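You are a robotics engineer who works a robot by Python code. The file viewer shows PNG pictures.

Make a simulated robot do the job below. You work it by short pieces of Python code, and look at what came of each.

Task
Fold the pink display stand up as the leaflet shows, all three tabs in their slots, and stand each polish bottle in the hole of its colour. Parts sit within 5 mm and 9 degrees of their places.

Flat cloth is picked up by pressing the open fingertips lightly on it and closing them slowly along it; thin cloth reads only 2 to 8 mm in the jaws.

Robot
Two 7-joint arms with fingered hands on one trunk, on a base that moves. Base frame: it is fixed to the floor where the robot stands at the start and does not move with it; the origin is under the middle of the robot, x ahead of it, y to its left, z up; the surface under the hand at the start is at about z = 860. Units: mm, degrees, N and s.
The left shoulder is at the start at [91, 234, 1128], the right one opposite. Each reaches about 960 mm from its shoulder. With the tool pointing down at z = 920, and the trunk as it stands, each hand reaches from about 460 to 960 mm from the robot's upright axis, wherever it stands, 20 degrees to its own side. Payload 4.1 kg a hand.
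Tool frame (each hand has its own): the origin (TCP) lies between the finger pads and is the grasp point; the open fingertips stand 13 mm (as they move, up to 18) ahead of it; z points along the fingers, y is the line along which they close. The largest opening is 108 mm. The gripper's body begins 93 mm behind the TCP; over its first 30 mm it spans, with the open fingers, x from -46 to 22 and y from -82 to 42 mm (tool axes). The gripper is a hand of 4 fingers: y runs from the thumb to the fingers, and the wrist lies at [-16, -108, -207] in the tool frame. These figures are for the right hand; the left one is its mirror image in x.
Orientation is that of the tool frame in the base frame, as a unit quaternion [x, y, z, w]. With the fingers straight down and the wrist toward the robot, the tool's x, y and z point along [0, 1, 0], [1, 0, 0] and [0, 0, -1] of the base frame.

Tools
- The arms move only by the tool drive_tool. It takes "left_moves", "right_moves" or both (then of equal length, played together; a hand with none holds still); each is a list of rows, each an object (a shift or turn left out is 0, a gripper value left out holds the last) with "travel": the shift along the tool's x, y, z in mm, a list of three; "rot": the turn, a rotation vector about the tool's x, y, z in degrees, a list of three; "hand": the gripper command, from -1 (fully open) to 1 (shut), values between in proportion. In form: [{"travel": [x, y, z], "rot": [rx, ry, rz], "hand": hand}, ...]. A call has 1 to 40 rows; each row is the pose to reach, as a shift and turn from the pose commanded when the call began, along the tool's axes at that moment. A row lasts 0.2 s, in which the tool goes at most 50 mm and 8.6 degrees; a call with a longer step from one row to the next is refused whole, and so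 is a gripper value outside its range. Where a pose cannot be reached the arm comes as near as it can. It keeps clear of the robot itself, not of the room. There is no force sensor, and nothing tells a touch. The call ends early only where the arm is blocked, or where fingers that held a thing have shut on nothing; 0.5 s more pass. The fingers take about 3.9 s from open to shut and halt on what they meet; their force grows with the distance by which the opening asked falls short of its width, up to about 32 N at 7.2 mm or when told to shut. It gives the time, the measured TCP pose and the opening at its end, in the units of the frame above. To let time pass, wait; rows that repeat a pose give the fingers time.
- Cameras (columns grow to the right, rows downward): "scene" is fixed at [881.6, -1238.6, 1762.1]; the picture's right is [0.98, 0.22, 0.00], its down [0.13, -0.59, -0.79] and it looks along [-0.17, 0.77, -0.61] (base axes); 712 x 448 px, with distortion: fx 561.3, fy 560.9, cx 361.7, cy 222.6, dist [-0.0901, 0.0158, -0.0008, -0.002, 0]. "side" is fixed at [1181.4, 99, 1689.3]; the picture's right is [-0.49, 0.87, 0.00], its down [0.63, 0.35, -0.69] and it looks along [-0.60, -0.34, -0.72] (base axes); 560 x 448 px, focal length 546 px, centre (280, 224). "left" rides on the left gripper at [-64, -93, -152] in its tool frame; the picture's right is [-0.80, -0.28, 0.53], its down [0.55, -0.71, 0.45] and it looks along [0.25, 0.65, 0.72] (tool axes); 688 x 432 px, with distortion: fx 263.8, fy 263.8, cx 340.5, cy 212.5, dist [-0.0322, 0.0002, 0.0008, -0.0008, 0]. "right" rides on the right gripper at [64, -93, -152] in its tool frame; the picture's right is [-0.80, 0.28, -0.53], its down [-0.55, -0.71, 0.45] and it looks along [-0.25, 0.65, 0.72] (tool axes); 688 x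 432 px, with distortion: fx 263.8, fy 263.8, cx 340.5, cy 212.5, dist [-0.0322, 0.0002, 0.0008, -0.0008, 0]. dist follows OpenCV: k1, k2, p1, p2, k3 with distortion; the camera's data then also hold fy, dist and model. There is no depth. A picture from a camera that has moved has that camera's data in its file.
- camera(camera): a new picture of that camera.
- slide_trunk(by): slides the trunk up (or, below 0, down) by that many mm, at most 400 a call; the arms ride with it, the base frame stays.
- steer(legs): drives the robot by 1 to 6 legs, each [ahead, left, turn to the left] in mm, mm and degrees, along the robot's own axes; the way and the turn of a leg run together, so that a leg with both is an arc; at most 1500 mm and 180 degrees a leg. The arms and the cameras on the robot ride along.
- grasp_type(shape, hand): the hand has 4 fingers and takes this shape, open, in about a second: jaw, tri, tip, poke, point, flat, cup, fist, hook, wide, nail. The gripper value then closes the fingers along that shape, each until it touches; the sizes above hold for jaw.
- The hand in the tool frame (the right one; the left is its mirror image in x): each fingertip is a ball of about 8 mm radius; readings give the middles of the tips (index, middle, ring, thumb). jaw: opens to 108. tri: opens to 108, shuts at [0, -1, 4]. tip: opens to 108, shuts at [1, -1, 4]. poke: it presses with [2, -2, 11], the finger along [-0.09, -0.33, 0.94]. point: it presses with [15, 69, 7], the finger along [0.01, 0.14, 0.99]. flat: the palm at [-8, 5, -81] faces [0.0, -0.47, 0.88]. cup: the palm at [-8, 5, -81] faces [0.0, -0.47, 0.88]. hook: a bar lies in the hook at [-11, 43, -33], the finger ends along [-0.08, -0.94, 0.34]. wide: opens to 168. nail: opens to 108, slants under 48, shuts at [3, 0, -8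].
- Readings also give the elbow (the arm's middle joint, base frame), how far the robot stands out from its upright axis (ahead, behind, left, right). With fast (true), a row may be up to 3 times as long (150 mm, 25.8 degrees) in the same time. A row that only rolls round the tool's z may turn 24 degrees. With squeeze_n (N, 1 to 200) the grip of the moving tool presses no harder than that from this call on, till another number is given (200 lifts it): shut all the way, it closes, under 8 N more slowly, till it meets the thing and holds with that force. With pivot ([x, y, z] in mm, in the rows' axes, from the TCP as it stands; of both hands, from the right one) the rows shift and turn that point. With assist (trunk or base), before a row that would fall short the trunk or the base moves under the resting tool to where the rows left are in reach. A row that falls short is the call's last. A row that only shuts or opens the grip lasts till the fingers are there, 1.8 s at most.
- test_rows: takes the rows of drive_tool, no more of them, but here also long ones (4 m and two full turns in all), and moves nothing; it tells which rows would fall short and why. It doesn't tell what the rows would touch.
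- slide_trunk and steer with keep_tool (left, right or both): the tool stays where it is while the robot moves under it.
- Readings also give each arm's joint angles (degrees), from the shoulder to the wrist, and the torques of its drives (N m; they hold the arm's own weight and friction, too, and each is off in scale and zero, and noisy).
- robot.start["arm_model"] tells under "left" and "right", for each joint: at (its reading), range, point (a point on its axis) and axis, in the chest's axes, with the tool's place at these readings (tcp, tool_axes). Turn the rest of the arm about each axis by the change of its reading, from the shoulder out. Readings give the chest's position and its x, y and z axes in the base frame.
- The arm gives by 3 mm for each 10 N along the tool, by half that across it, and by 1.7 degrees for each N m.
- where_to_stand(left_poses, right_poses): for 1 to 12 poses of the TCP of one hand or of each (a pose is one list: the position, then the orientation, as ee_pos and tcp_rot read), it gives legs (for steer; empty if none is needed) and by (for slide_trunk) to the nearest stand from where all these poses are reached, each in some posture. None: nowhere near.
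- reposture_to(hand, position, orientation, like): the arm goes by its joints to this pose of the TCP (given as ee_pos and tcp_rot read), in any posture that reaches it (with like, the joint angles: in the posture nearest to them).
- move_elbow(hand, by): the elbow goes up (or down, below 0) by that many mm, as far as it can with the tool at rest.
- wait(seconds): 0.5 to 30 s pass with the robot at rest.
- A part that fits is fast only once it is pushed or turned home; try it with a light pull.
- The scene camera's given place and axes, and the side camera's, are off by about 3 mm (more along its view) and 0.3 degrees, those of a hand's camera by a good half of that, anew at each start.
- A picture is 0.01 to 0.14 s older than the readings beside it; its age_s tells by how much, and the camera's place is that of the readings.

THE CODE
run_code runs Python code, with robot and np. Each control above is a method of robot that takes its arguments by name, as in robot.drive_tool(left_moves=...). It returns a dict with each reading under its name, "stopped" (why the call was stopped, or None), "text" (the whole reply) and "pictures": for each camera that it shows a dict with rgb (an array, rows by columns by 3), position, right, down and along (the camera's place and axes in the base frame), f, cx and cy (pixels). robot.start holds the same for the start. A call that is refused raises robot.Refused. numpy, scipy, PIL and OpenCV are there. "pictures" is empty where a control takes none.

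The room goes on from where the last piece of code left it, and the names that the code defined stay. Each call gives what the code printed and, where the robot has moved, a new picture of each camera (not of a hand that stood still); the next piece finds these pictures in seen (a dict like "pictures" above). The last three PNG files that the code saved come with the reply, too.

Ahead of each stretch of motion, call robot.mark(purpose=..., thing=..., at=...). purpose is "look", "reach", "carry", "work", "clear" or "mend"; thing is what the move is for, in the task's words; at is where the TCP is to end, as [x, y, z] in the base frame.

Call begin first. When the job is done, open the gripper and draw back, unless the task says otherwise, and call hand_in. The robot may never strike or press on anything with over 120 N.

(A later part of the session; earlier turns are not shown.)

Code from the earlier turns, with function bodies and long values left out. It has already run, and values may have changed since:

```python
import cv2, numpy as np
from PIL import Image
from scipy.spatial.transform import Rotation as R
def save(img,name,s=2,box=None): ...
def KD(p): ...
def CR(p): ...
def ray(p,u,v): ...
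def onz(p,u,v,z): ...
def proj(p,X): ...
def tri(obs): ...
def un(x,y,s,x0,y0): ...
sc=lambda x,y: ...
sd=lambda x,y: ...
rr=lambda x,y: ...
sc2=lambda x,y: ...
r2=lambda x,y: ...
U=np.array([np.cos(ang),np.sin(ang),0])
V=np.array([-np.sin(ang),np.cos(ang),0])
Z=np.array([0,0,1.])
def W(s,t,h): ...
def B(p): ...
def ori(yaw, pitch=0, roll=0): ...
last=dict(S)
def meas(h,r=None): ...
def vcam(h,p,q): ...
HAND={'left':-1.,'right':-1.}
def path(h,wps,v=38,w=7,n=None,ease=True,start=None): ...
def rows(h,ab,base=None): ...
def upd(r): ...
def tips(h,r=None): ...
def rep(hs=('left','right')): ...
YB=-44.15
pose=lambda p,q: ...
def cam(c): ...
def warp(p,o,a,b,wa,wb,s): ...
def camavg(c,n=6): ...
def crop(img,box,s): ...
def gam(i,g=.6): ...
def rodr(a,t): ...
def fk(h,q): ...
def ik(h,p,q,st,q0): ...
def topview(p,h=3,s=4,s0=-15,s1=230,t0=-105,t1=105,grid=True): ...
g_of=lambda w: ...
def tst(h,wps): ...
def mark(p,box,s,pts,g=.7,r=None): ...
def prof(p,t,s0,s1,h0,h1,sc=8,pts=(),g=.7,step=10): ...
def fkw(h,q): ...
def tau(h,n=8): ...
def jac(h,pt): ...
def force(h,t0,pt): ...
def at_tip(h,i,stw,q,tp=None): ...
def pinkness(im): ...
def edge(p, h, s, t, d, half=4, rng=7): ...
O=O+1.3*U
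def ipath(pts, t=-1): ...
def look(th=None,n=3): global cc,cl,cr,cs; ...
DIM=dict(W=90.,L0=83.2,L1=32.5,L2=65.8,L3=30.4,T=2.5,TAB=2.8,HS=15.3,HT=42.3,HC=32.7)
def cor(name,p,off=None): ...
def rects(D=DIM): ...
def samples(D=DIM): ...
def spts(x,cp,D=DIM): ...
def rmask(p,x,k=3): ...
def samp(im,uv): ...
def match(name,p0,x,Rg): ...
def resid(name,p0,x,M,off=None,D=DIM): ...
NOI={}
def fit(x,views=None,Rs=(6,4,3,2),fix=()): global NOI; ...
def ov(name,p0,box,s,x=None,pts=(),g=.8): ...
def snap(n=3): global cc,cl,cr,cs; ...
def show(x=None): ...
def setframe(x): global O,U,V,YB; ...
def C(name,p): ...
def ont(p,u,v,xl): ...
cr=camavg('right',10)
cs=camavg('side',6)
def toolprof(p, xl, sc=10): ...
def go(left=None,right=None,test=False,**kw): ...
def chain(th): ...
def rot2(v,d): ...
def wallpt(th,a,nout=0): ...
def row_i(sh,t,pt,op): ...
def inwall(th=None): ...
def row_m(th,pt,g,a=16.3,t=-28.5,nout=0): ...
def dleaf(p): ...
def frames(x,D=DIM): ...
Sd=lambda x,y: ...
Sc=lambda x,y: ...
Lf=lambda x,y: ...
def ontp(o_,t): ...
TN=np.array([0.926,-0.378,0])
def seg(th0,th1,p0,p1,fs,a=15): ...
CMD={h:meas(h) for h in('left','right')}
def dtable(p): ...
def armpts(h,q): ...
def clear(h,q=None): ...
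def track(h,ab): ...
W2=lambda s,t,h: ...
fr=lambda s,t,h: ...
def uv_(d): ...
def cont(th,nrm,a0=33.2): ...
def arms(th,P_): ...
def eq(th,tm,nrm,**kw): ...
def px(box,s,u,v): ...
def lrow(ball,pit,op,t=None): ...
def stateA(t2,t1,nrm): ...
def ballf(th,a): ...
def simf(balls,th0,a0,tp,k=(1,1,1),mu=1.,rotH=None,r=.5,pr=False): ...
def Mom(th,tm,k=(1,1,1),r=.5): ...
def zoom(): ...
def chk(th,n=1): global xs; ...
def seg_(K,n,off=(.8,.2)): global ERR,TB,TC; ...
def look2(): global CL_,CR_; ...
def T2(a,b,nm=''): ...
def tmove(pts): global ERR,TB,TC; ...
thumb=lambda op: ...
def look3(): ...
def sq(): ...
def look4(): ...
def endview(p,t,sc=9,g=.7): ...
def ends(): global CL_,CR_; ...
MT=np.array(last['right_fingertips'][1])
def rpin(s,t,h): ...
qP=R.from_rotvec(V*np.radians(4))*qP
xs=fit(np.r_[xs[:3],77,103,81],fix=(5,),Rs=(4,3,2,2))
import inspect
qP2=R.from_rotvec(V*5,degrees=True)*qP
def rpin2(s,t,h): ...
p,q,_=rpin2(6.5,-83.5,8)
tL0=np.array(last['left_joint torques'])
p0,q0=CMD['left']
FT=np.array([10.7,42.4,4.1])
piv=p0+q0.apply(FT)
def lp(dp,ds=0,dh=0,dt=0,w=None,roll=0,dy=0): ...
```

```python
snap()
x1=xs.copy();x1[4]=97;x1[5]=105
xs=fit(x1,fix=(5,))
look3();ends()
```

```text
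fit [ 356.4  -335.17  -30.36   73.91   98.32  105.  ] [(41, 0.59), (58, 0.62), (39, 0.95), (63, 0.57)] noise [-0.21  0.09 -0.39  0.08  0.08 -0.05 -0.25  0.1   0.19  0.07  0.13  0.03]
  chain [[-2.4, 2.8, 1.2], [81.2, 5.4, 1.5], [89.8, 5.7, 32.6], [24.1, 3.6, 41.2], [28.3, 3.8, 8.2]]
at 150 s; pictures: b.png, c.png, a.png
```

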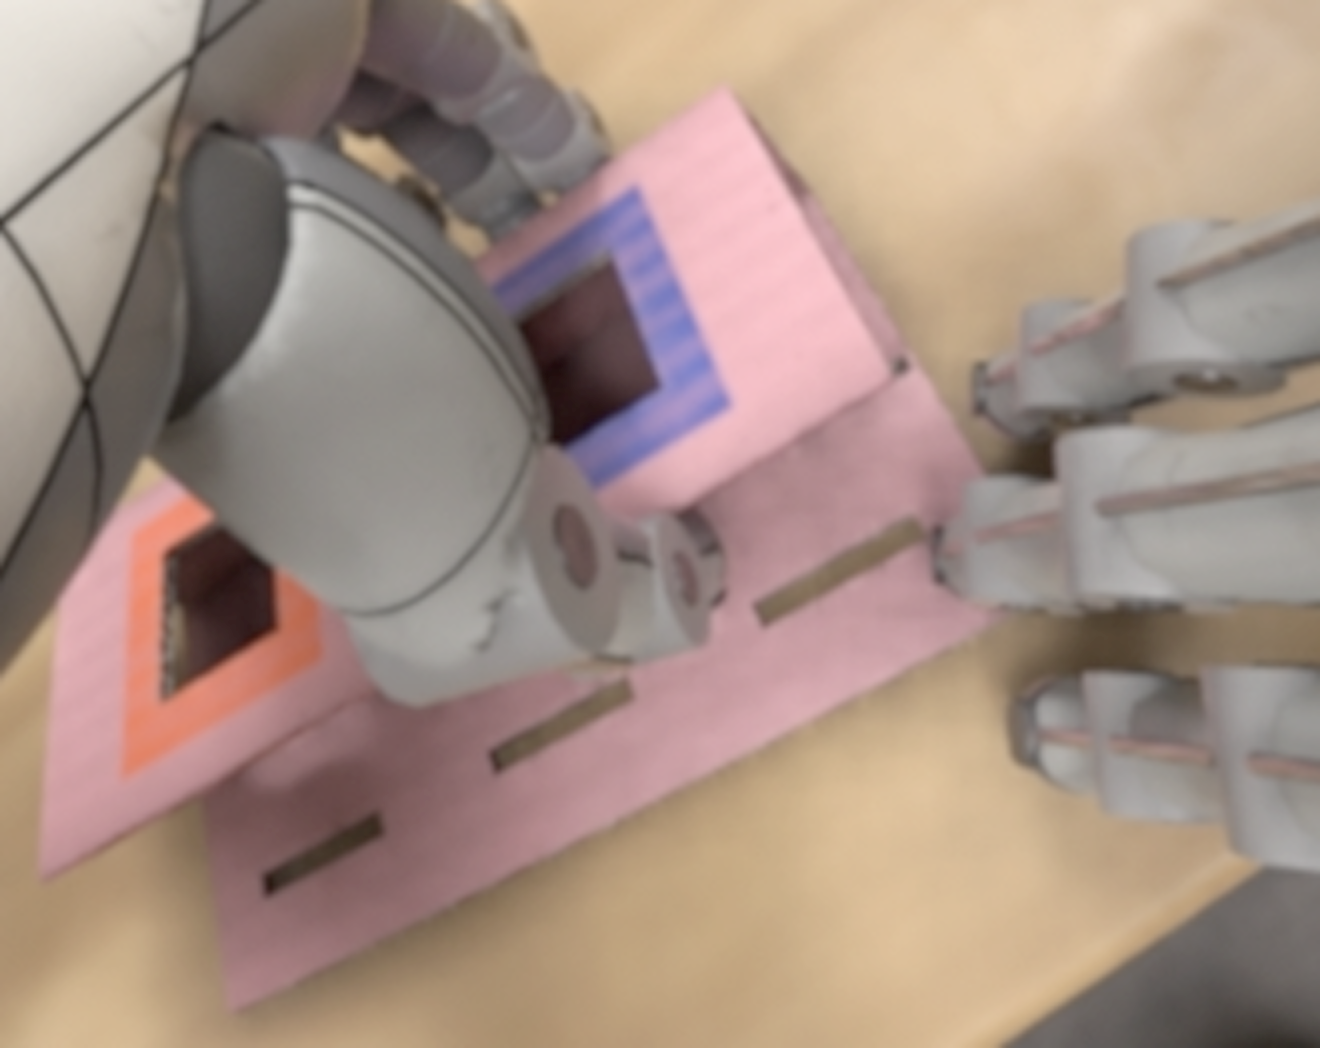

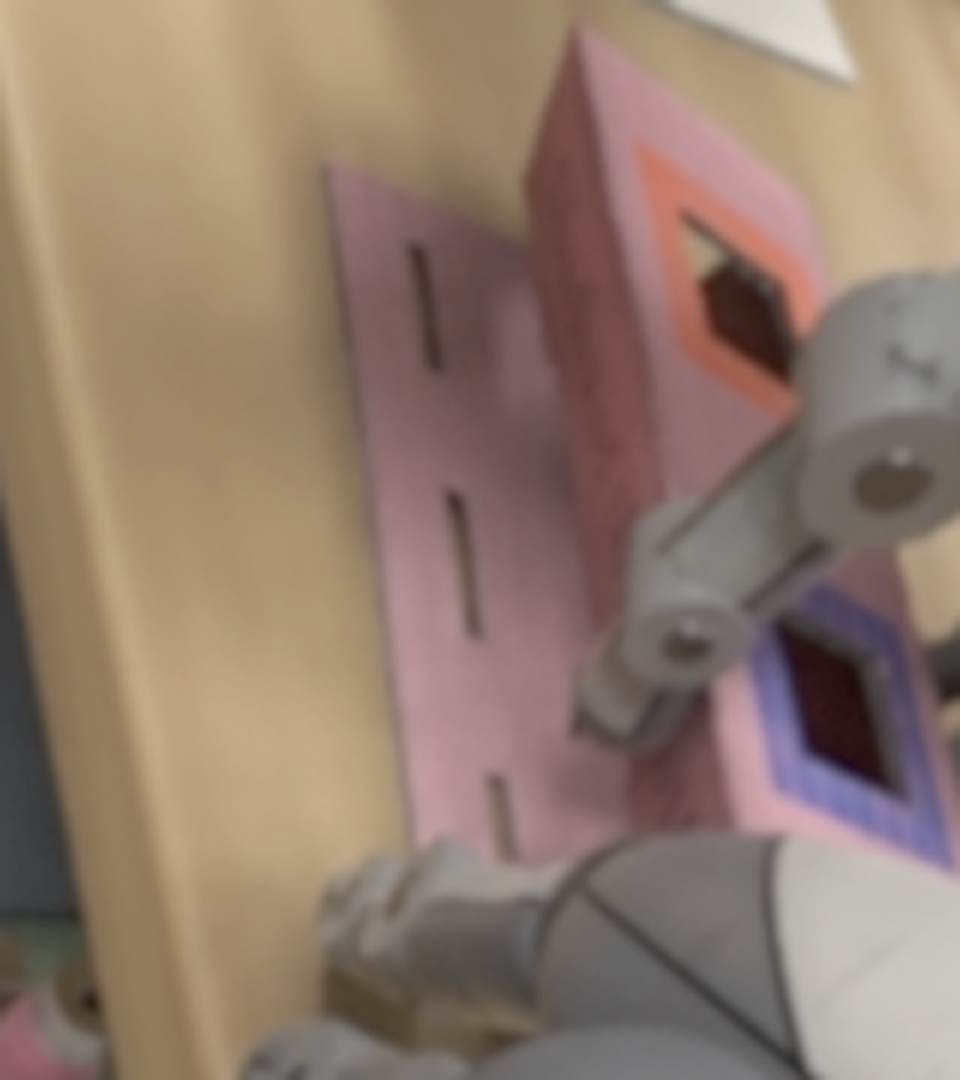

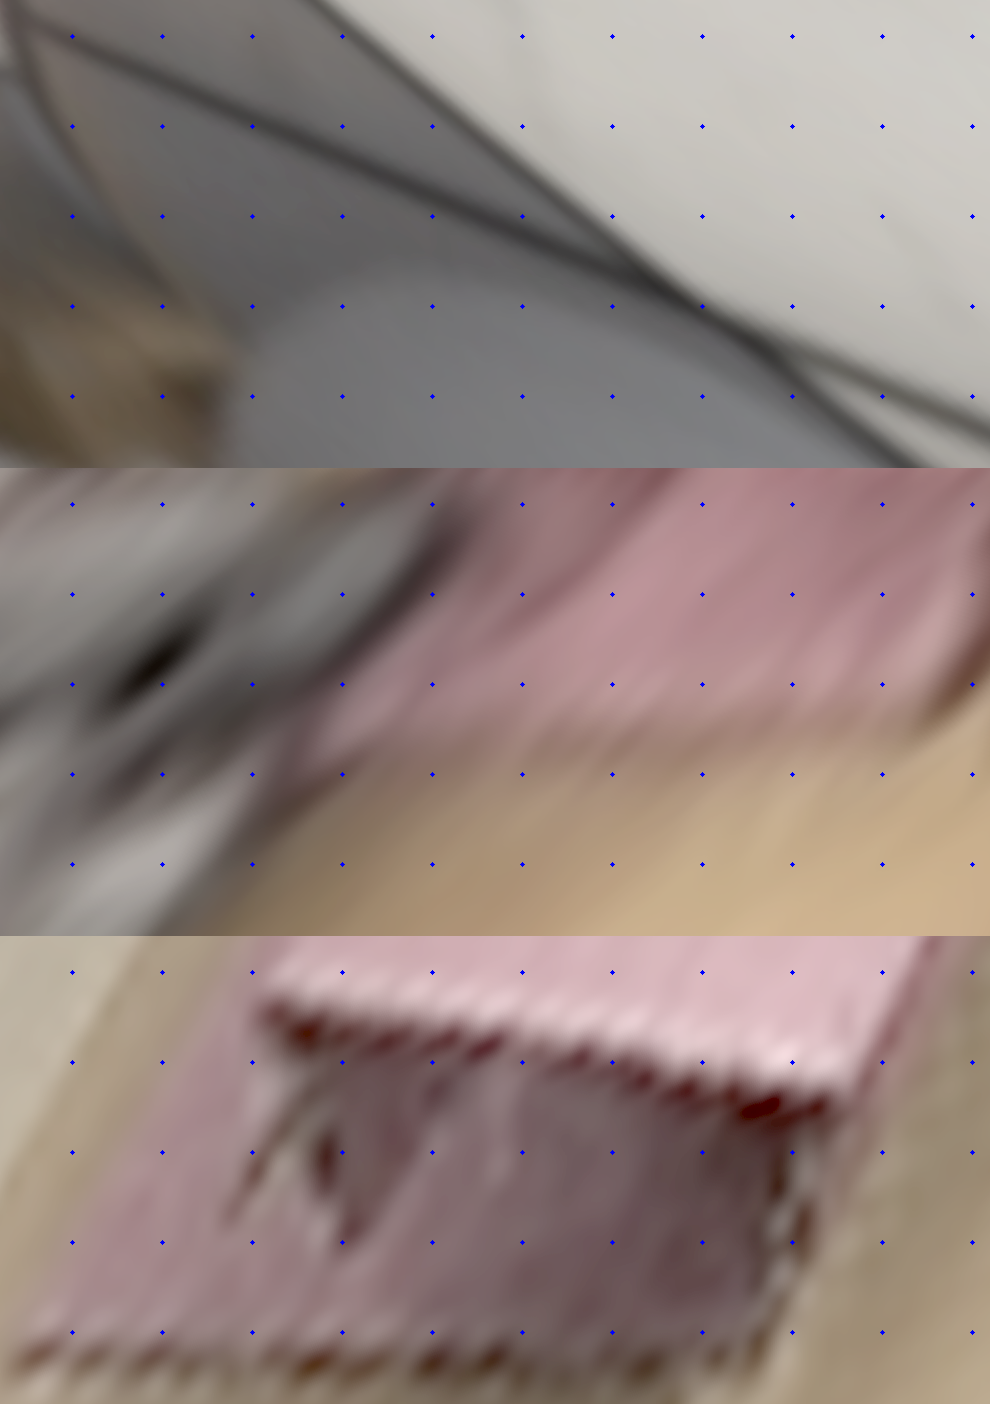

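```python
setframe(xs);rep();ends()
x1=xs.copy()
ims=[]
for a in (112,118,124):
    x1[5]=a
    ims.append(ov('right',cr,(350,0,470,150),5,x1,g=.7))
Image.fromarray(np.hstack(ims)).save('b.png')
print(B(CMD['left'][0]),B(CMD['right'][0]))
```

```text
clock 149.5 stopped None
left pos [ 381.  -402.8  889. ] B [ 55.41 -45.92  29.  ] err [-1.59  0.69  0.07] rot err [-0.3  -0.32 -0.3 ] open 62.8
  tipsB [[96.6, -55.6, 22.7], [97.7, -36.3, 22.1], [98.6, -20.2, 26.1], [18.8, -42.1, 28.4]]
  tipsT [[-8.6, 41.7, 3.7], [10.7, 42.4, 4.1], [26.8, 42.6, 0.0], [2.9, -36.6, 3.0]]
  q [71.4, 11.1, -86.1, 104.0, 36.1, -93.9, 108.5] tau [23.02, 1.34, 11.27, 1.65, -1.57, 0.46, 0.02] elbow [505.4, -56.9, 1117.8]
right pos [ 216.2 -458.2  871.3] B [ -58.78 -177.02   11.3 ] err [3.95 3.65 7.54] rot err [-3.75 -0.61  0.23] open 0.0
  tipsB [[-15.6, -81.5, 11.7], [10.1, -82.0, 5.9], [26.9, -100.5, 12.9], [-39.6, -120.0, 29.1]]
  tipsT [[11.6, 101.6, -23.1], [-10.9, 115.2, -20.5], [-34.6, 106.4, -26.1], [12.9, 53.5, -30.1]]
  q [72.4, 86.5, -112.8, 139.1, 48.8, -30.5, 22.4] tau [6.73, 6.34, -0.05, 0.32, 0.56, -2.1, 0.16] elbow [-83.2, -617.8, 1298.9]
[ 57.01 -46.61  28.93] [ -62.73 -180.67    3.76]
at 150 s; pictures: a.png, b.png
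```

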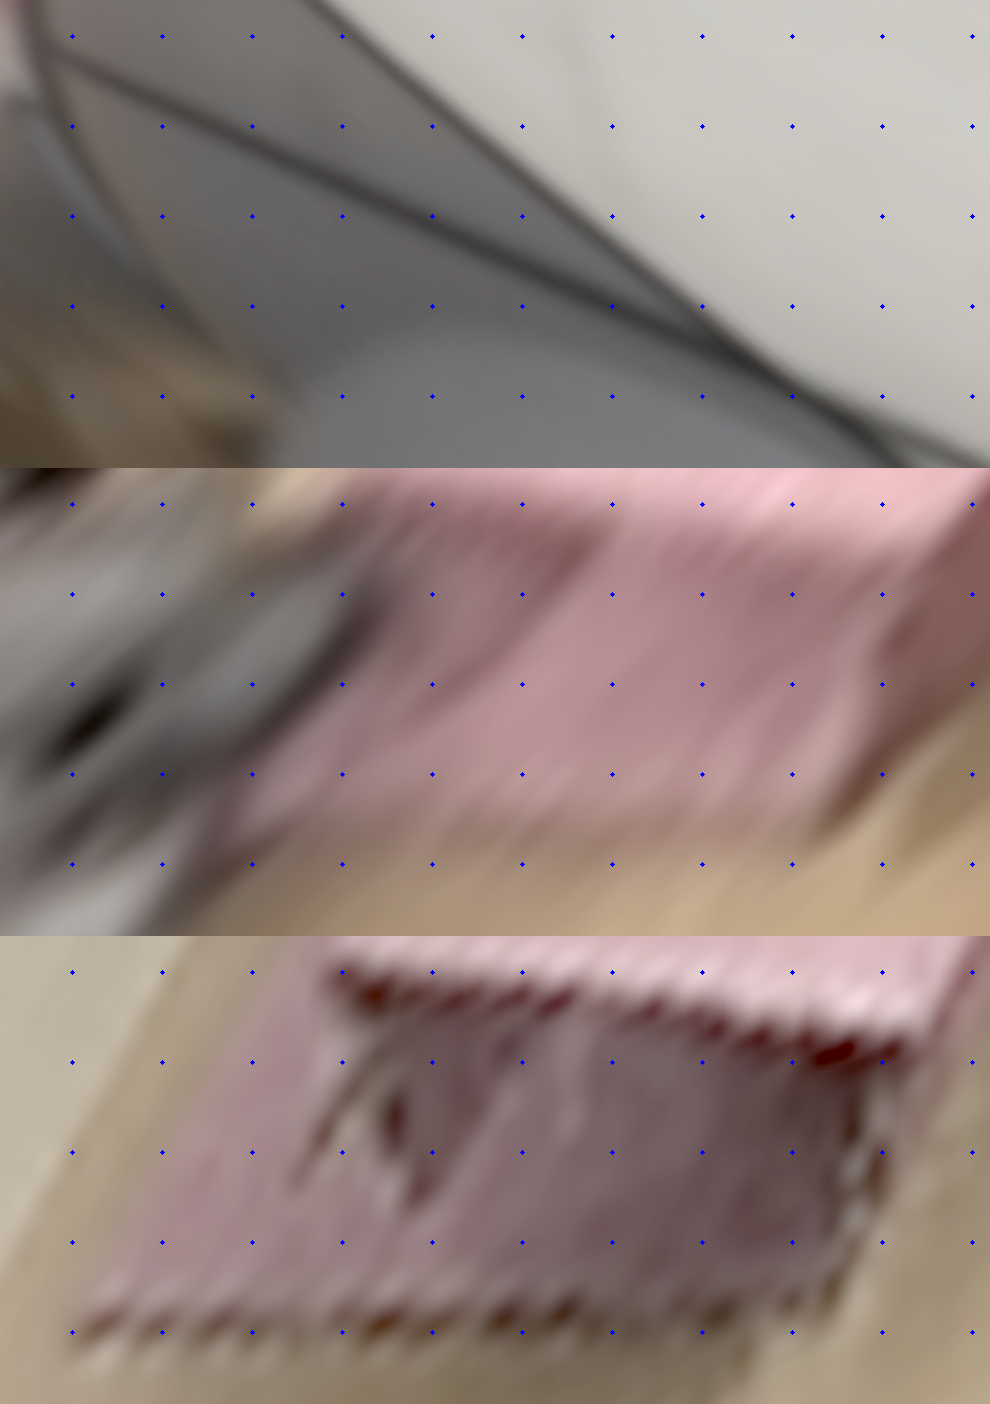

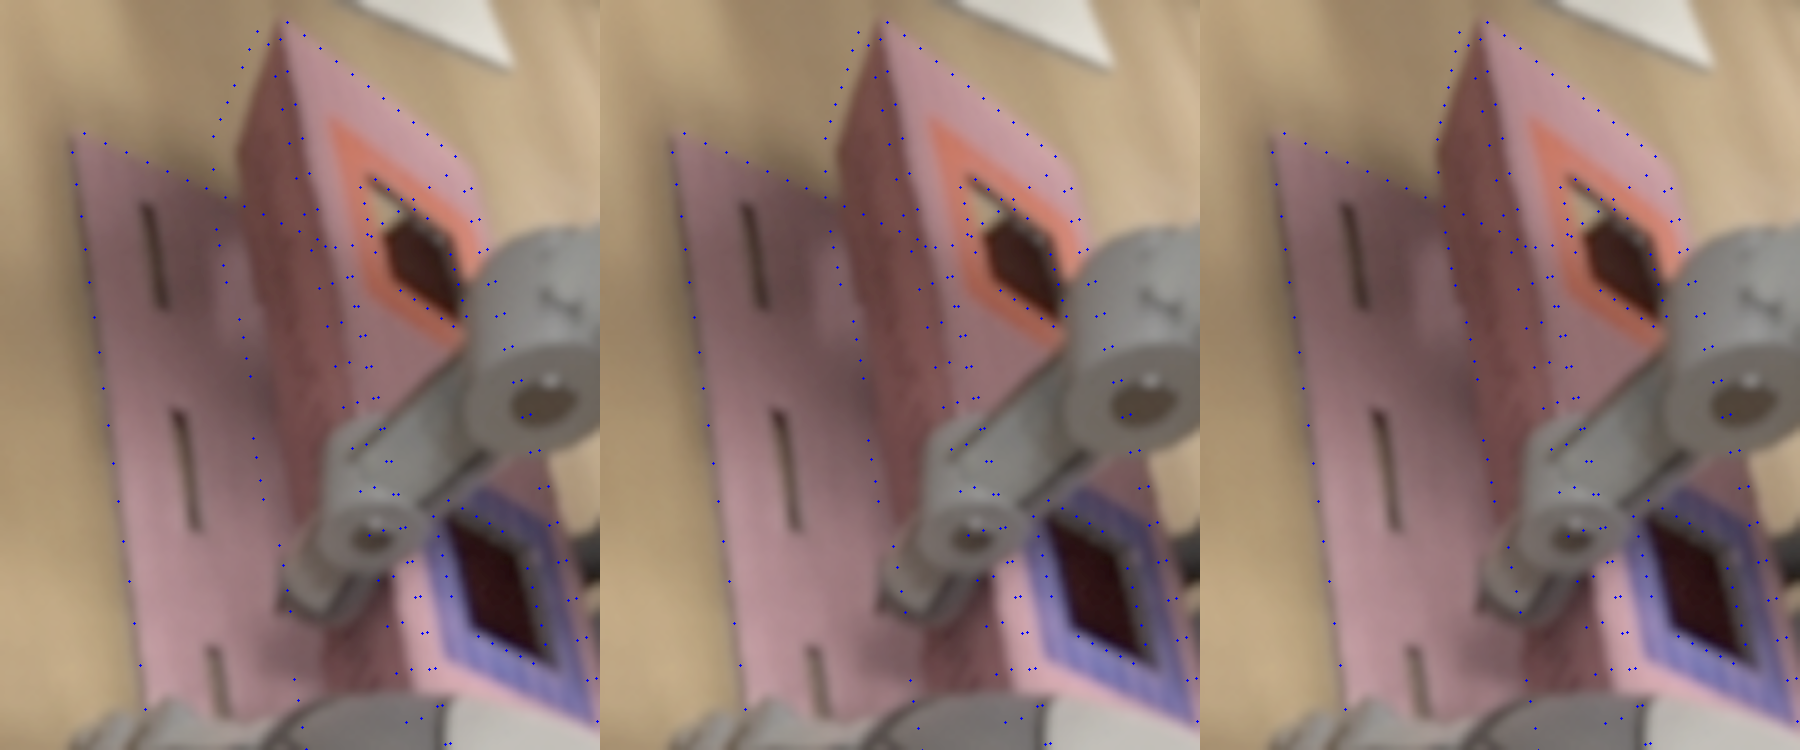

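```python
x1=xs.copy();x1[5]=124
xs=fit(x1,Rs=(3,2,2));setframe(xs);inwall()
T_=tips('left')
cr=camavg('right',8);cl=camavg('left',8);cc=camavg('scene',8)
a=ov('right',cr,(385,70,465,160),10,None,pts=[T_[3]],g=.6)
b=ov('left',cl,(320,265,400,355),10,None,pts=[T_[3]],g=.6)
Image.fromarray(np.hstack([a,b])).save('a.png')
Image.fromarray(np.hstack([ov('scene',cc,(185,245,260,315),12,None,pts=[T_[3]],g=.7),ov('side',cs,(230,150,315,220),12,None,pts=[T_[3]],g=.6)])).save('b.png')
print(chain(xs[3:]))
```

```text
fit [ 356.43 -335.16  -30.35   74.06   98.27  138.7 ] [(43, 0.62), (59, 0.64), (41, 0.96), (69, 0.56)] noise [-0.23  0.09 -0.35  0.09  0.09 -0.05 -0.24  0.09  0.21  0.06  0.14  0.02]
  chain [[0.0, 0.0, 1.2], [83.7, 0.0, 1.5], [92.2, 0.0, 32.6], [26.6, 0.0, 40.9], [48.4, 0.0, 15.9]]
index along 59.6 out -40.8 t -55.7
thumb along 4.3 out 14.1 t -42.1
[[83.2   1.25]
 [91.99 32.02]
 [26.58 40.84]
 [48.37 15.79]]
at 150 s; pictures: a.png, b.png
```

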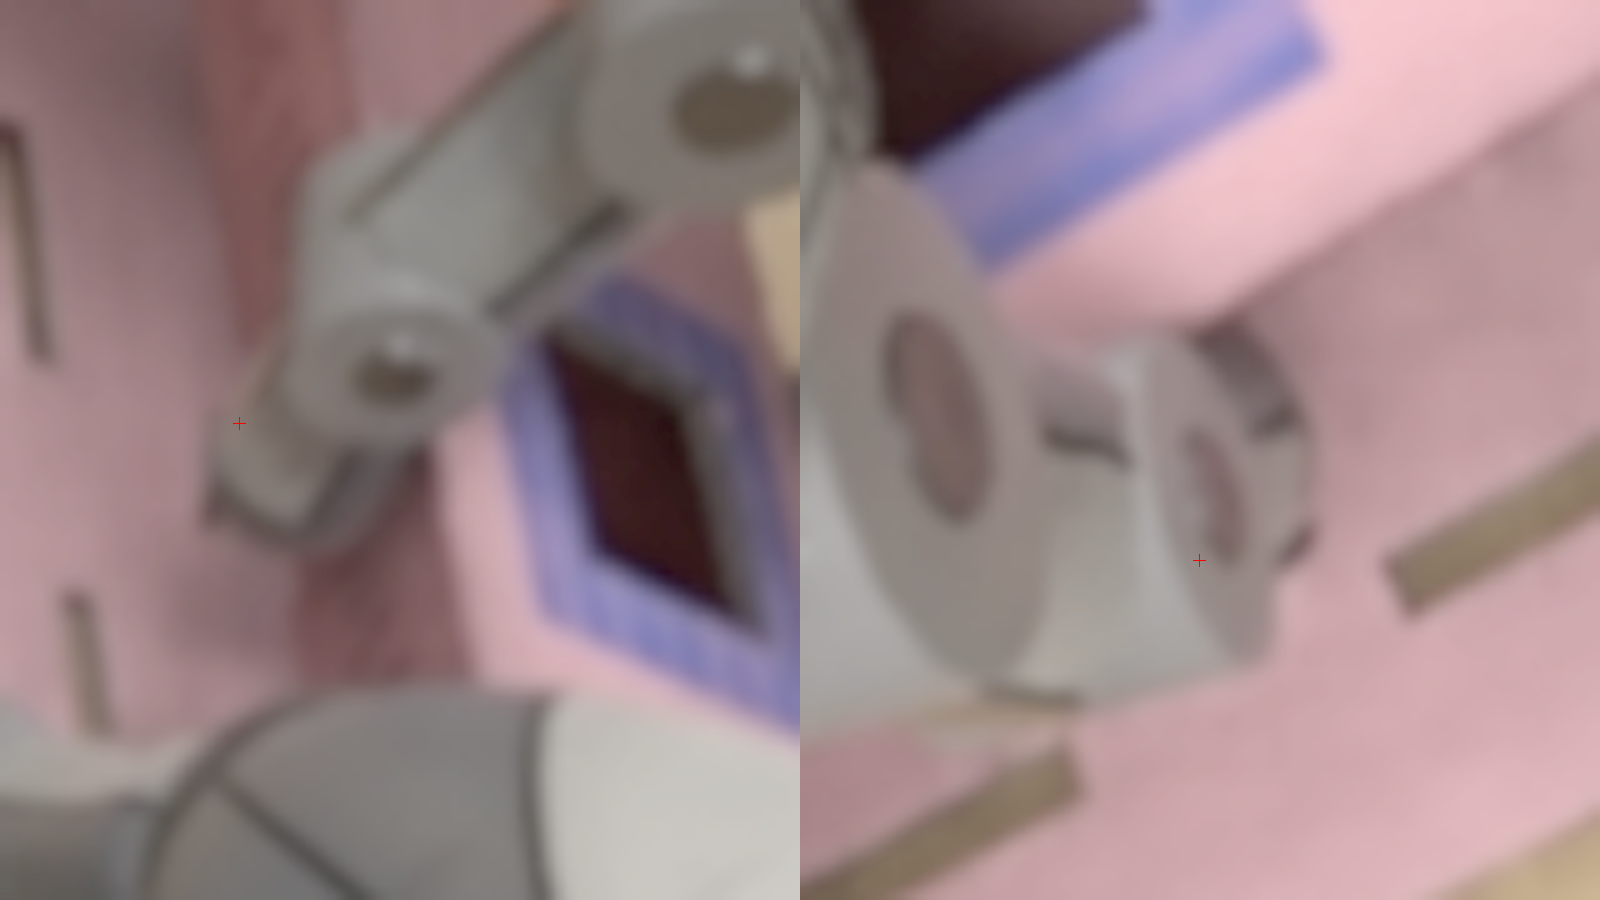

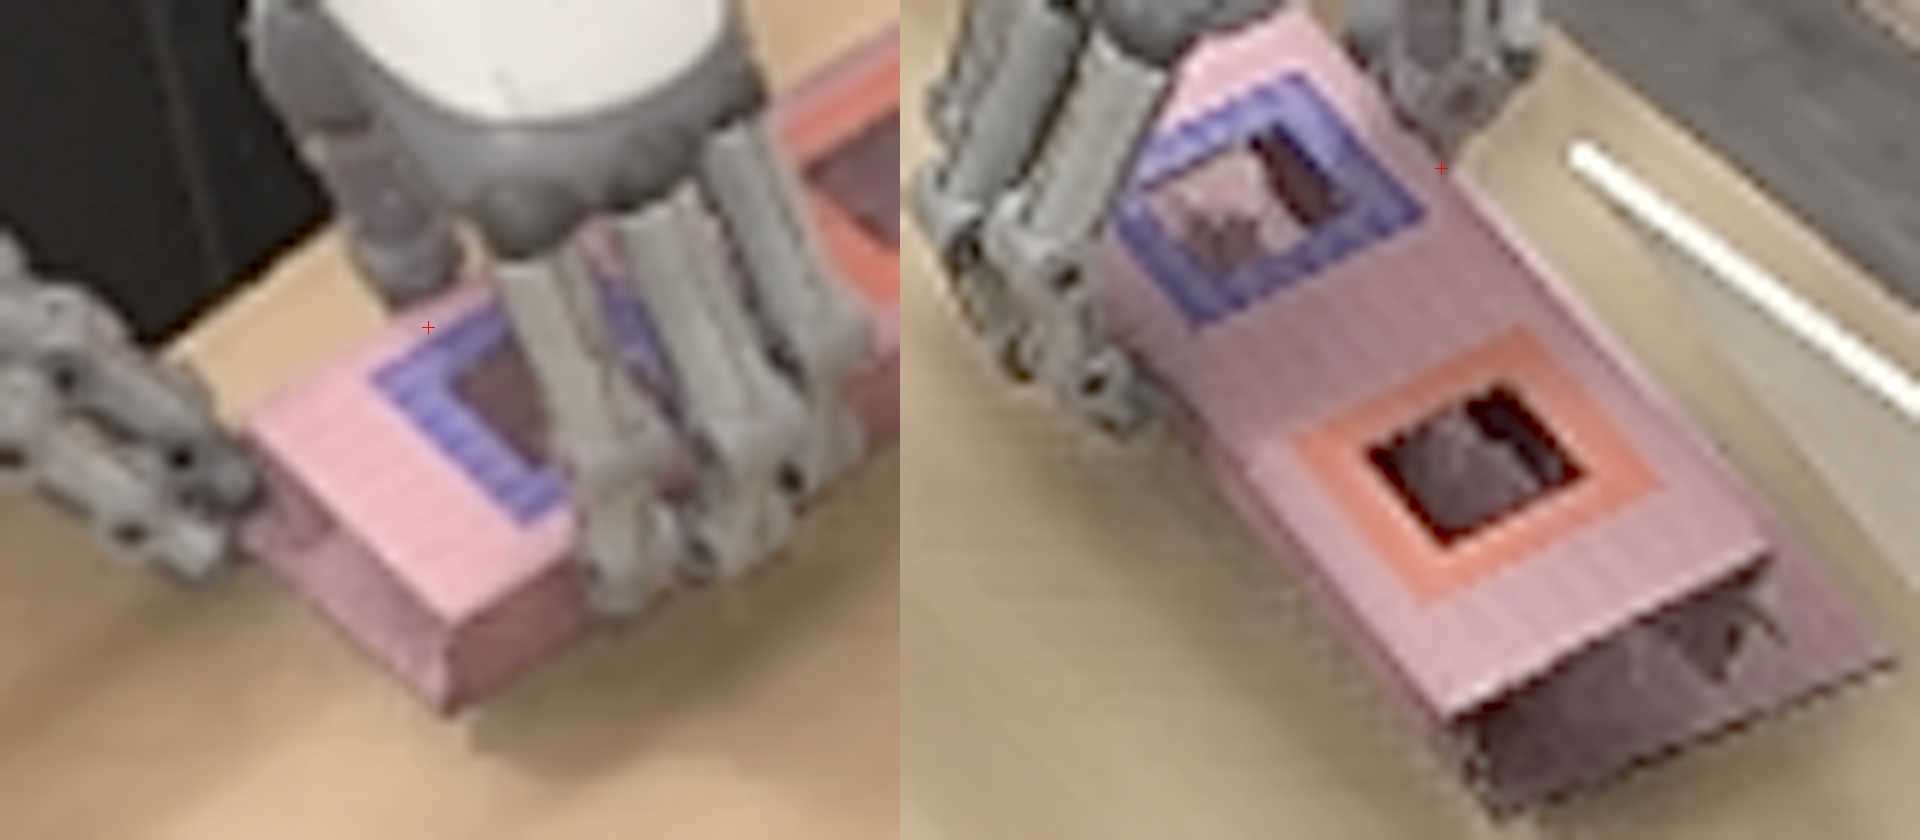

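```python
xs[5]=123
qF=R.from_euler('z',22,degrees=True)*R.from_rotvec(V*1,degrees=True)*qP
def rf(s,t,h,q=None): 
    q=q or qF
    return (at_tip('right',1,(s,t,h),q,MT),q,-1)
p,q,_=rf(53,-86,15)
print(B(p+q.apply(np.array(last['right_fingertips']))).round(1), 'wrist',B(p+q.apply([-16,-108,-207])),'cam',B(p+q.apply([64,-93,-152])))
print('axes',[ (B(O+q.apply(e))).round(2) for e in np.eye(3)])
pl,ql=meas('left');print('left cam',B(pl+ql.apply([-64,-93,-152])))
qm=R.from_euler('z',8,degrees=True)*qP2
wp=[rf(5,-86,12,qP2),rf(14,-102,18,qm),rf(42,-105,17),rf(52,-101,16)]
rw=path('right',wp,v=12,w=5);print(len(rw))
go(right=rw,test=True)
print(B(CMD['right'][0]+CMD['right'][1].apply(MT)))
```

```text
[[  27.8  -94.7   19.7]
 [  52.2  -85.7   14.5]
 [  74.3  -96.2   22.9]
 [  19.2 -138.7   38.5]] wrist [  23.94 -252.64  251.06] cam [ -53.1  -240.24  191.38]
axes [array([-0.99,  0.15, -0.03]), array([ 0.15,  0.96, -0.25]), array([-0.01, -0.25, -0.97])]
left cam [ -29.2  -106.96  187.02]
12
every row is in reach
[  6.19 -86.57  -9.  ]
at 150 s; pictures: scene, side
```

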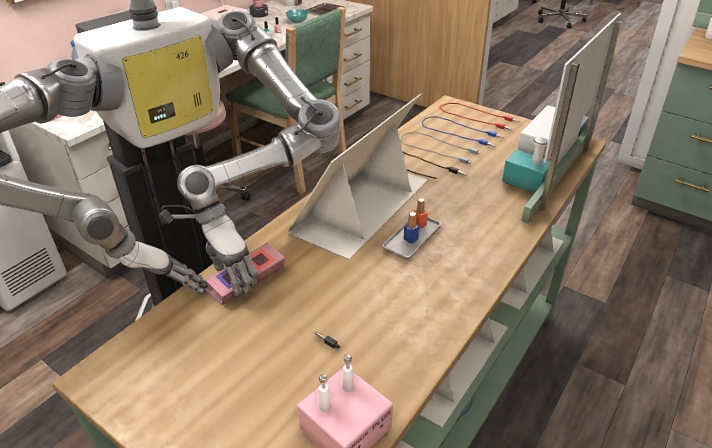

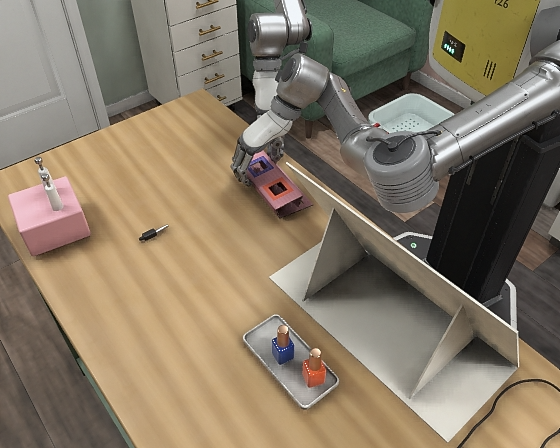

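```python
robot.mark(purpose='mend',thing='front wall of the display stand: reach in at the open end to ease it back to square',at=rw[-1][0].tolist())
rl=[(CMD['left'][0],CMD['left'][1],g_of(62))]*len(rw)
r=go(left=rl,right=rw)
snap();xs=fit(xs,fix=(5,));setframe(xs);rep()
def look4(bl=(190,170,520,432),br=(330,0,530,200)):
    Image.fromarray(ov('left',cl,bl,4,None,g=.7)).save('b.png')
    Image.fromarray(np.hstack([ov('side',cs,(215,135,315,225),8,xs,g=.7),ov('scene',cc,(180,230,295,320),8,xs,g=.7)])).save('a.png')
    Image.fromarray(ov('right',cr,br,6,xs,g=.7)).save('c.png')
look4()
```

```text
clock 153.5 stopped None
left pos [ 381.  -403.   889.4] B [ 55.49 -46.13  29.4 ] err [-1.49  0.52  0.47] rot err [ 0.11 -0.09 -0.2 ] open 62.8
  tipsB [[96.6, -55.9, 22.7], [97.1, -38.7, 22.9], [99.1, -19.0, 26.9], [18.9, -42.2, 29.0]]
  tipsT [[-8.6, 41.7, 3.7], [8.6, 41.7, 3.5], [28.3, 42.9, -0.6], [2.9, -36.6, 3.0]]
  q [71.3, 11.0, -86.0, 104.0, 36.4, -94.0, 108.4] tau [24.16, 2.55, 9.32, 1.21, -1.8, -0.13, -0.04] elbow [503.0, -58.2, 1118.8]
right pos [ 269.3 -531.5  885.7] B [  24.03 -213.46   25.7 ] err [1.42 0.89 1.52] rot err [0.09 0.19 0.12] open 0.0
  tipsB [[27.5, -111.0, 21.4], [52.9, -99.9, 16.8], [75.0, -110.5, 25.2], [19.9, -152.7, 40.9]]
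  tipsT [[12.3, 99.5, -21.9], [-10.9, 115.2, -20.5], [-34.6, 106.4, -26.1], [12.9, 53.5, -30.1]]
  q [86.7, 79.7, -115.5, 124.6, 91.9, -31.4, -30.1] tau [16.06, 6.76, 7.17, 0.5, -0.56, 0.62, 0.22] elbow [-21.5, -616.9, 1330.9]
fit [ 354.46 -334.32  -31.     71.28   99.71  123.  ] [(41, 0.57), (56, 0.76), (39, 0.76), (65, 0.91)] noise [ 0.95 -0.09 -0.32  0.06 -0.11 -0.02 -0.31 -0.81  0.2  -0.13  0.2   0.12]
  chain [[-2.1, -0.3, 1.2], [81.6, -1.2, 1.5], [91.6, -1.3, 32.2], [26.1, -0.6, 42.1], [39.6, -0.8, 11.7]]
clock 153.5 stopped None
left pos [ 381.  -403.   889.4] B [ 58.13 -45.19  29.4 ] err [-1.5   0.5   0.47] rot err [ 0.11 -0.09 -0.2 ] open 62.8
  tipsB [[99.3, -54.5, 22.7], [99.6, -37.3, 22.9], [101.4, -17.6, 26.9], [21.5, -41.7, 29.0]]
  tipsT [[-8.6, 41.7, 3.7], [8.6, 41.7, 3.5], [28.3, 42.9, -0.6], [2.9, -36.6, 3.0]]
  q [71.3, 11.0, -86.0, 104.0, 36.4, -94.0, 108.4] tau [24.16, 2.55, 9.32, 1.21, -1.8, -0.13, -0.04] elbow [503.0, -58.2, 1118.8]
right pos [ 269.3 -531.5  885.7] B [  28.57 -212.87   25.7 ] err [1.41 0.91 1.52] rot err [0.09 0.19 0.12] open 0.0
  tipsB [[30.9, -110.4, 21.4], [56.1, -99.0, 16.8], [78.3, -109.3, 25.2], [23.7, -152.2, 40.9]]
  tipsT [[12.3, 99.5, -21.9], [-10.9, 115.2, -20.5], [-34.6, 106.4, -26.1], [12.9, 53.5, -30.1]]
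  q [86.7, 79.7, -115.5, 124.6, 91.9, -31.4, -30.1] tau [16.06, 6.76, 7.17, 0.5, -0.56, 0.62, 0.22] elbow [-21.5, -616.9, 1330.9]
at 154 s; pictures: scene, right, left, side, b.png, a.png, c.png
```

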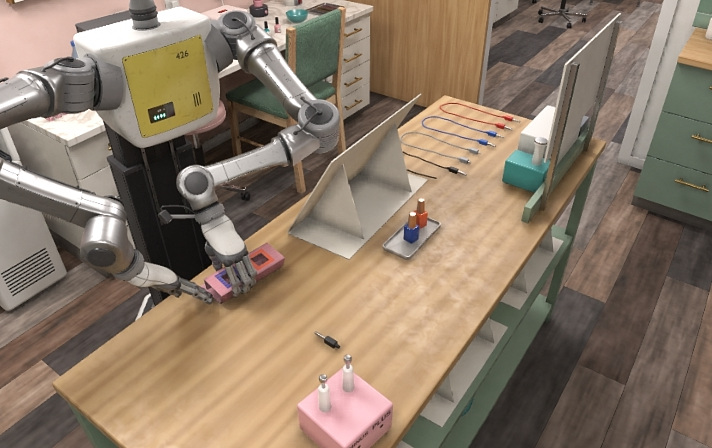

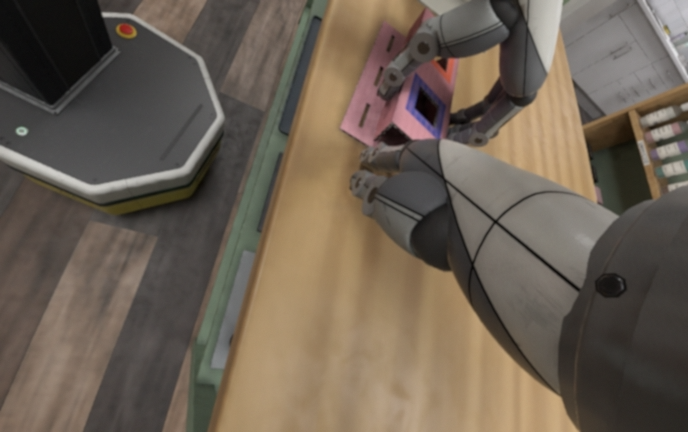

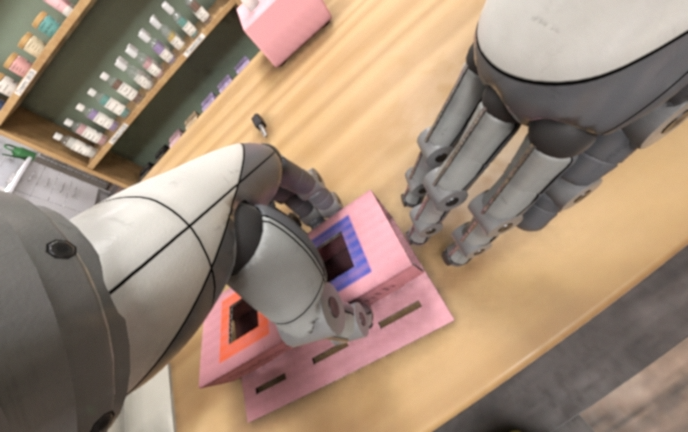

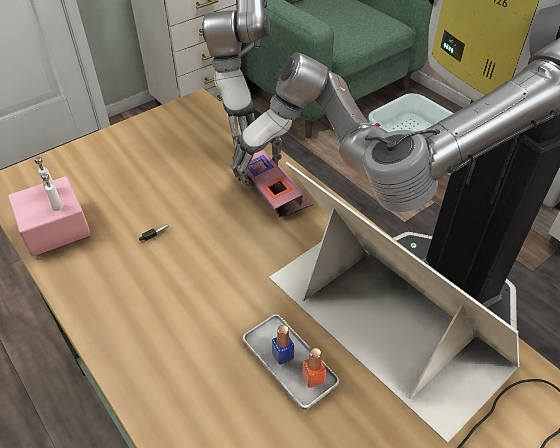

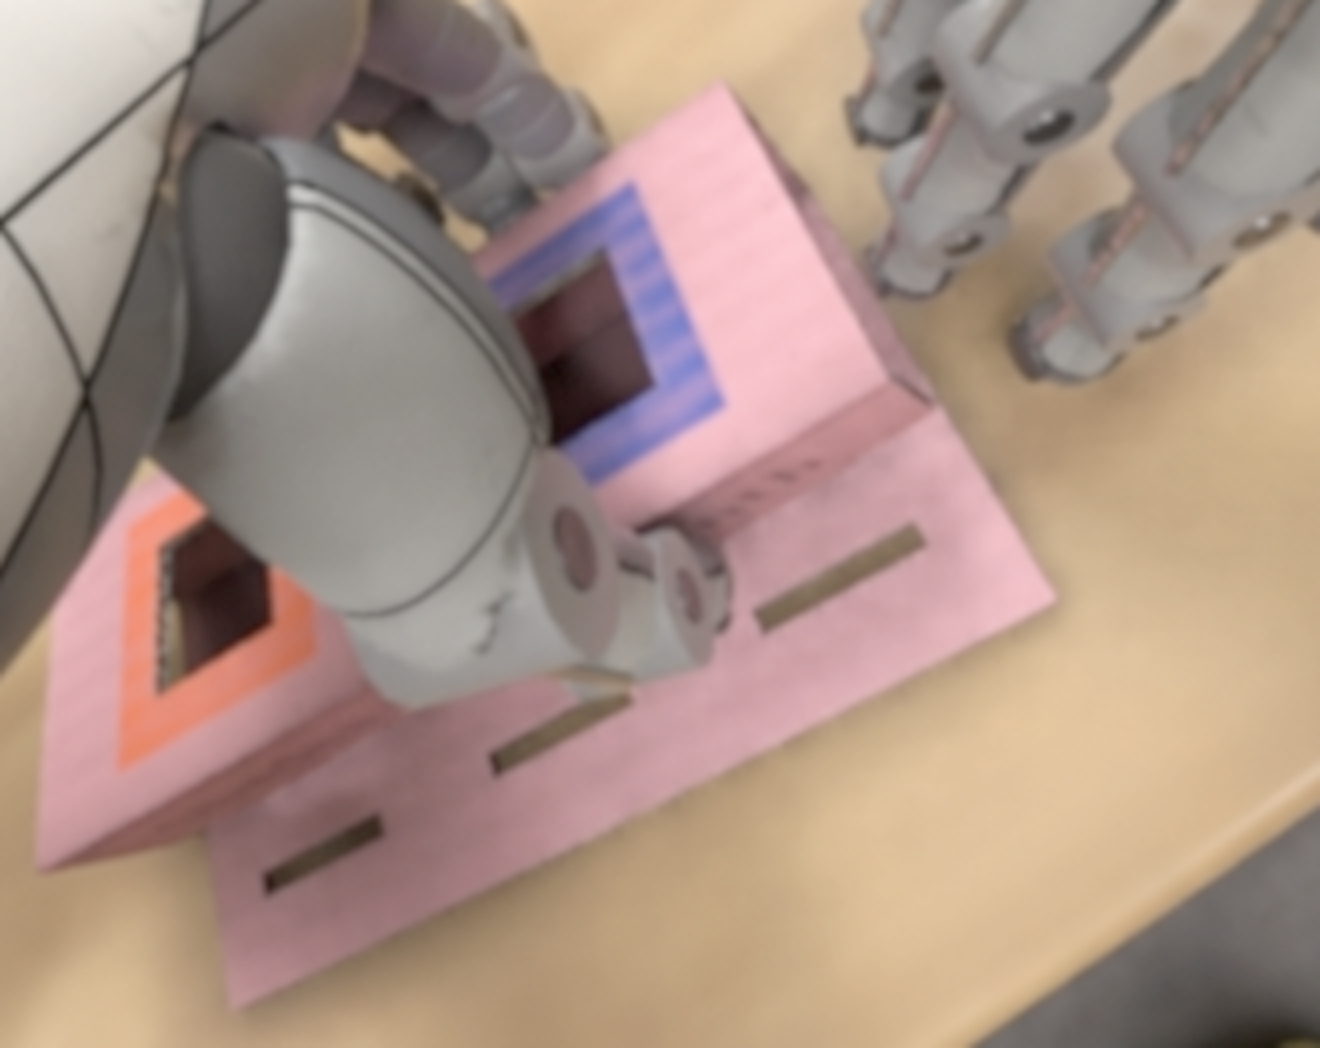

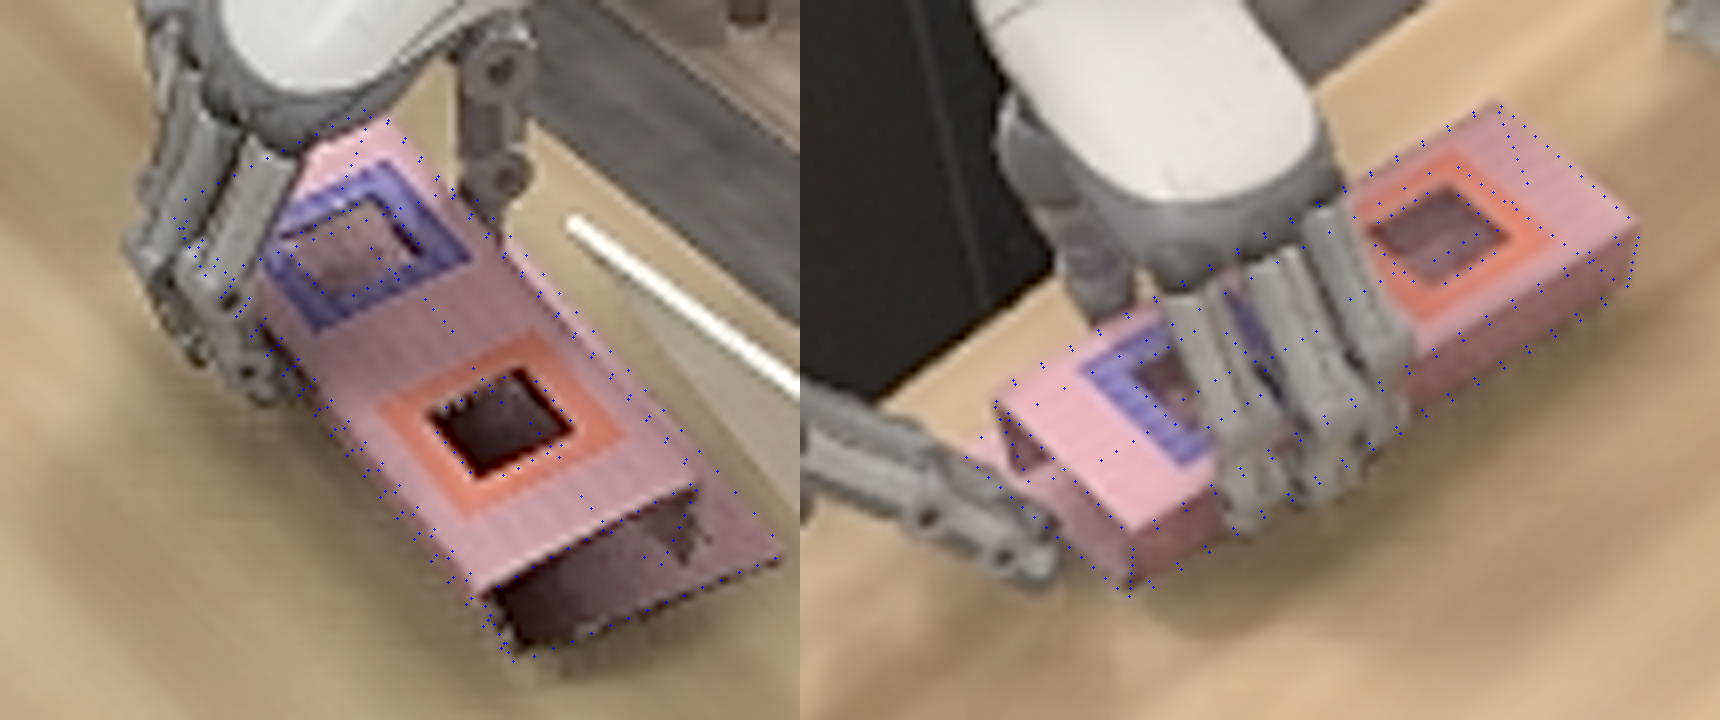

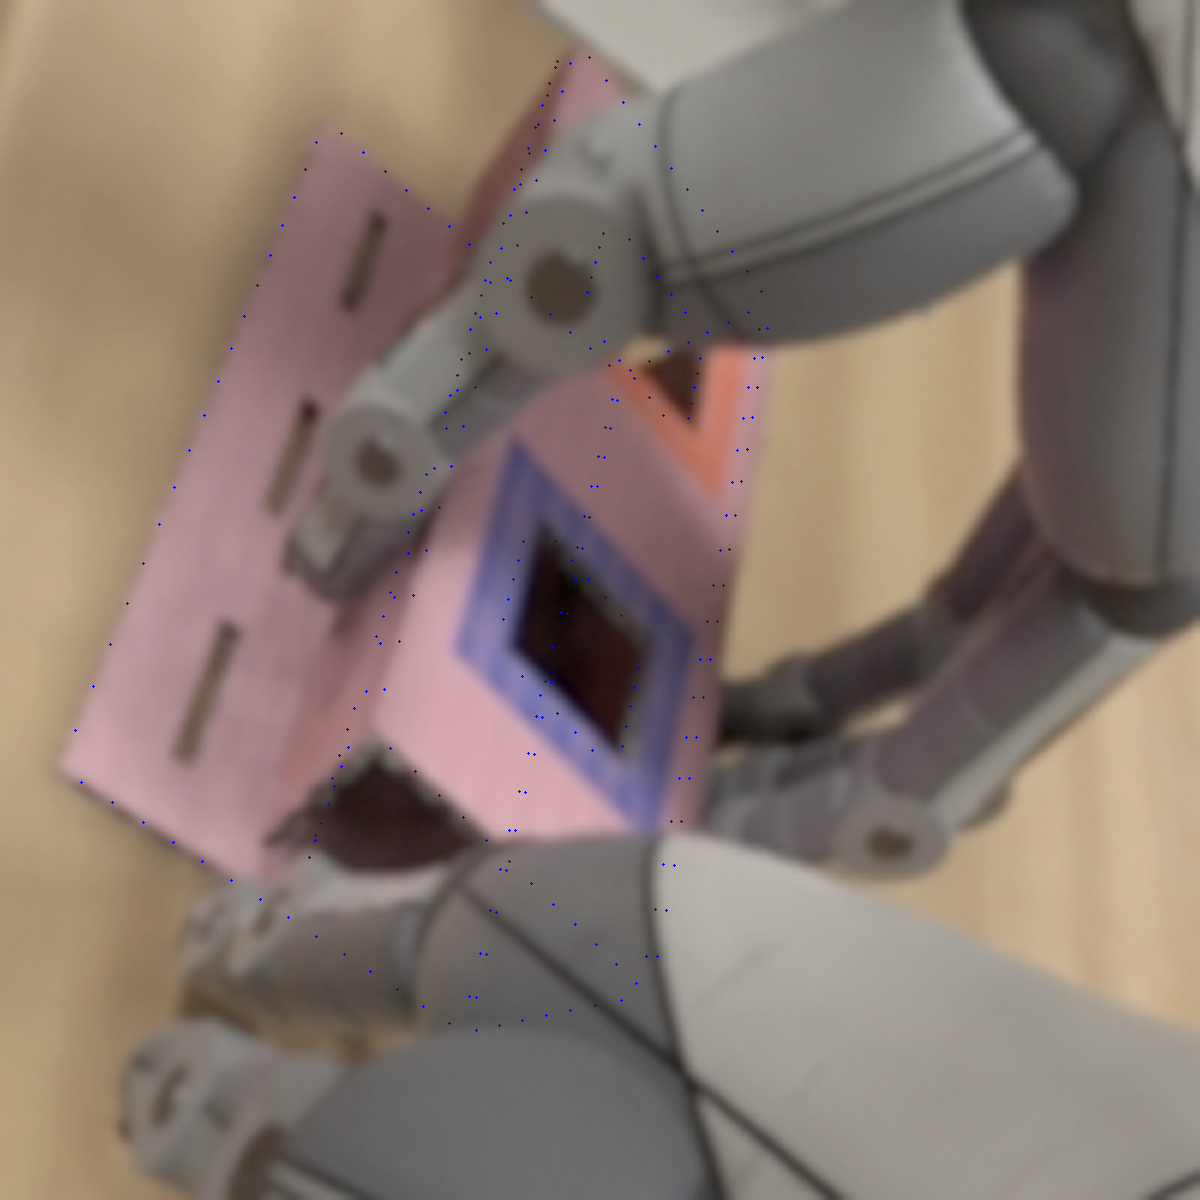

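```python
x1=np.array([356.43,-335.16,-30.35,74.06,98.27,108.])
xs=fit(x1,fix=(5,),Rs=(3,2,2));setframe(xs)
CL_=cor('left',C('left',cl),NOI['left']);CR_=cor('right',C('right',cr),NOI['right'])
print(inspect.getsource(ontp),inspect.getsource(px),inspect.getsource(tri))
bl=(190,170,520,432);br=(330,0,530,200)
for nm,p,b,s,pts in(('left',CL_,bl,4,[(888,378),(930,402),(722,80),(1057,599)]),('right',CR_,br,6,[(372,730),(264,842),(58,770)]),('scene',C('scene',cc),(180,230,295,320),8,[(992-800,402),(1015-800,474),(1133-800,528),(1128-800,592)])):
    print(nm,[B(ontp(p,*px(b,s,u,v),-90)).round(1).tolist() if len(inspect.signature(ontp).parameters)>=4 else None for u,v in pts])
ends();rep()
```

```text
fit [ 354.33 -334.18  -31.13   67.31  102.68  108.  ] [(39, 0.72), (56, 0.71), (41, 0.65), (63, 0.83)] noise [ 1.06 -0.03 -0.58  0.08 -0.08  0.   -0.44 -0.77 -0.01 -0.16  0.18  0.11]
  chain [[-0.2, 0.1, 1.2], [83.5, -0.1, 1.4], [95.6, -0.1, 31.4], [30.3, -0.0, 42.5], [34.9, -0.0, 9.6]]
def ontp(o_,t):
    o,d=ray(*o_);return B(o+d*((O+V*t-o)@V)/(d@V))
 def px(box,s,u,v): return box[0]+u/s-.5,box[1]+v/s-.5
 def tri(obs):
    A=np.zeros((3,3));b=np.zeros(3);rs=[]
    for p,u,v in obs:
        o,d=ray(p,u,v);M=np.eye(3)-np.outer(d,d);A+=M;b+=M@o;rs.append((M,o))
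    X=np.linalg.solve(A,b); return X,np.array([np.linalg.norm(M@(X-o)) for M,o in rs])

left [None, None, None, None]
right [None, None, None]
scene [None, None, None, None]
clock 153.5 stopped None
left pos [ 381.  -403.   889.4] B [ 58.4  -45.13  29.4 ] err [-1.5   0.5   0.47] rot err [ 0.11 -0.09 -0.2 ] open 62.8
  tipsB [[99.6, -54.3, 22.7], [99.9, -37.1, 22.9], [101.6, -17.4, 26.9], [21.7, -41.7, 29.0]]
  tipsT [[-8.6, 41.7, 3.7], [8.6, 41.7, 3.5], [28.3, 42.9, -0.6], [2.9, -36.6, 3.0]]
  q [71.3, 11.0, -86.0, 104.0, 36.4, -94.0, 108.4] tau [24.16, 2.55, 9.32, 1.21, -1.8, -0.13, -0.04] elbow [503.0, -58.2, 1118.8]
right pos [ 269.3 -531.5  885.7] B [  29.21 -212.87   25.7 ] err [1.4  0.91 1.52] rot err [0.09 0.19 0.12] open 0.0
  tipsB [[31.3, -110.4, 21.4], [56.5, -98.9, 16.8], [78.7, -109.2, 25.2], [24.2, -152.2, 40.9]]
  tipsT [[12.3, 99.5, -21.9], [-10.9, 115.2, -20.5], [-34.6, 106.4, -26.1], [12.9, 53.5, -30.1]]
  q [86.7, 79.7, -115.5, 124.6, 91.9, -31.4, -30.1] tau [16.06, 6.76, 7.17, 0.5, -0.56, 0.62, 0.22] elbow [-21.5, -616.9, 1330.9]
at 154 s; pictures: a.png
```

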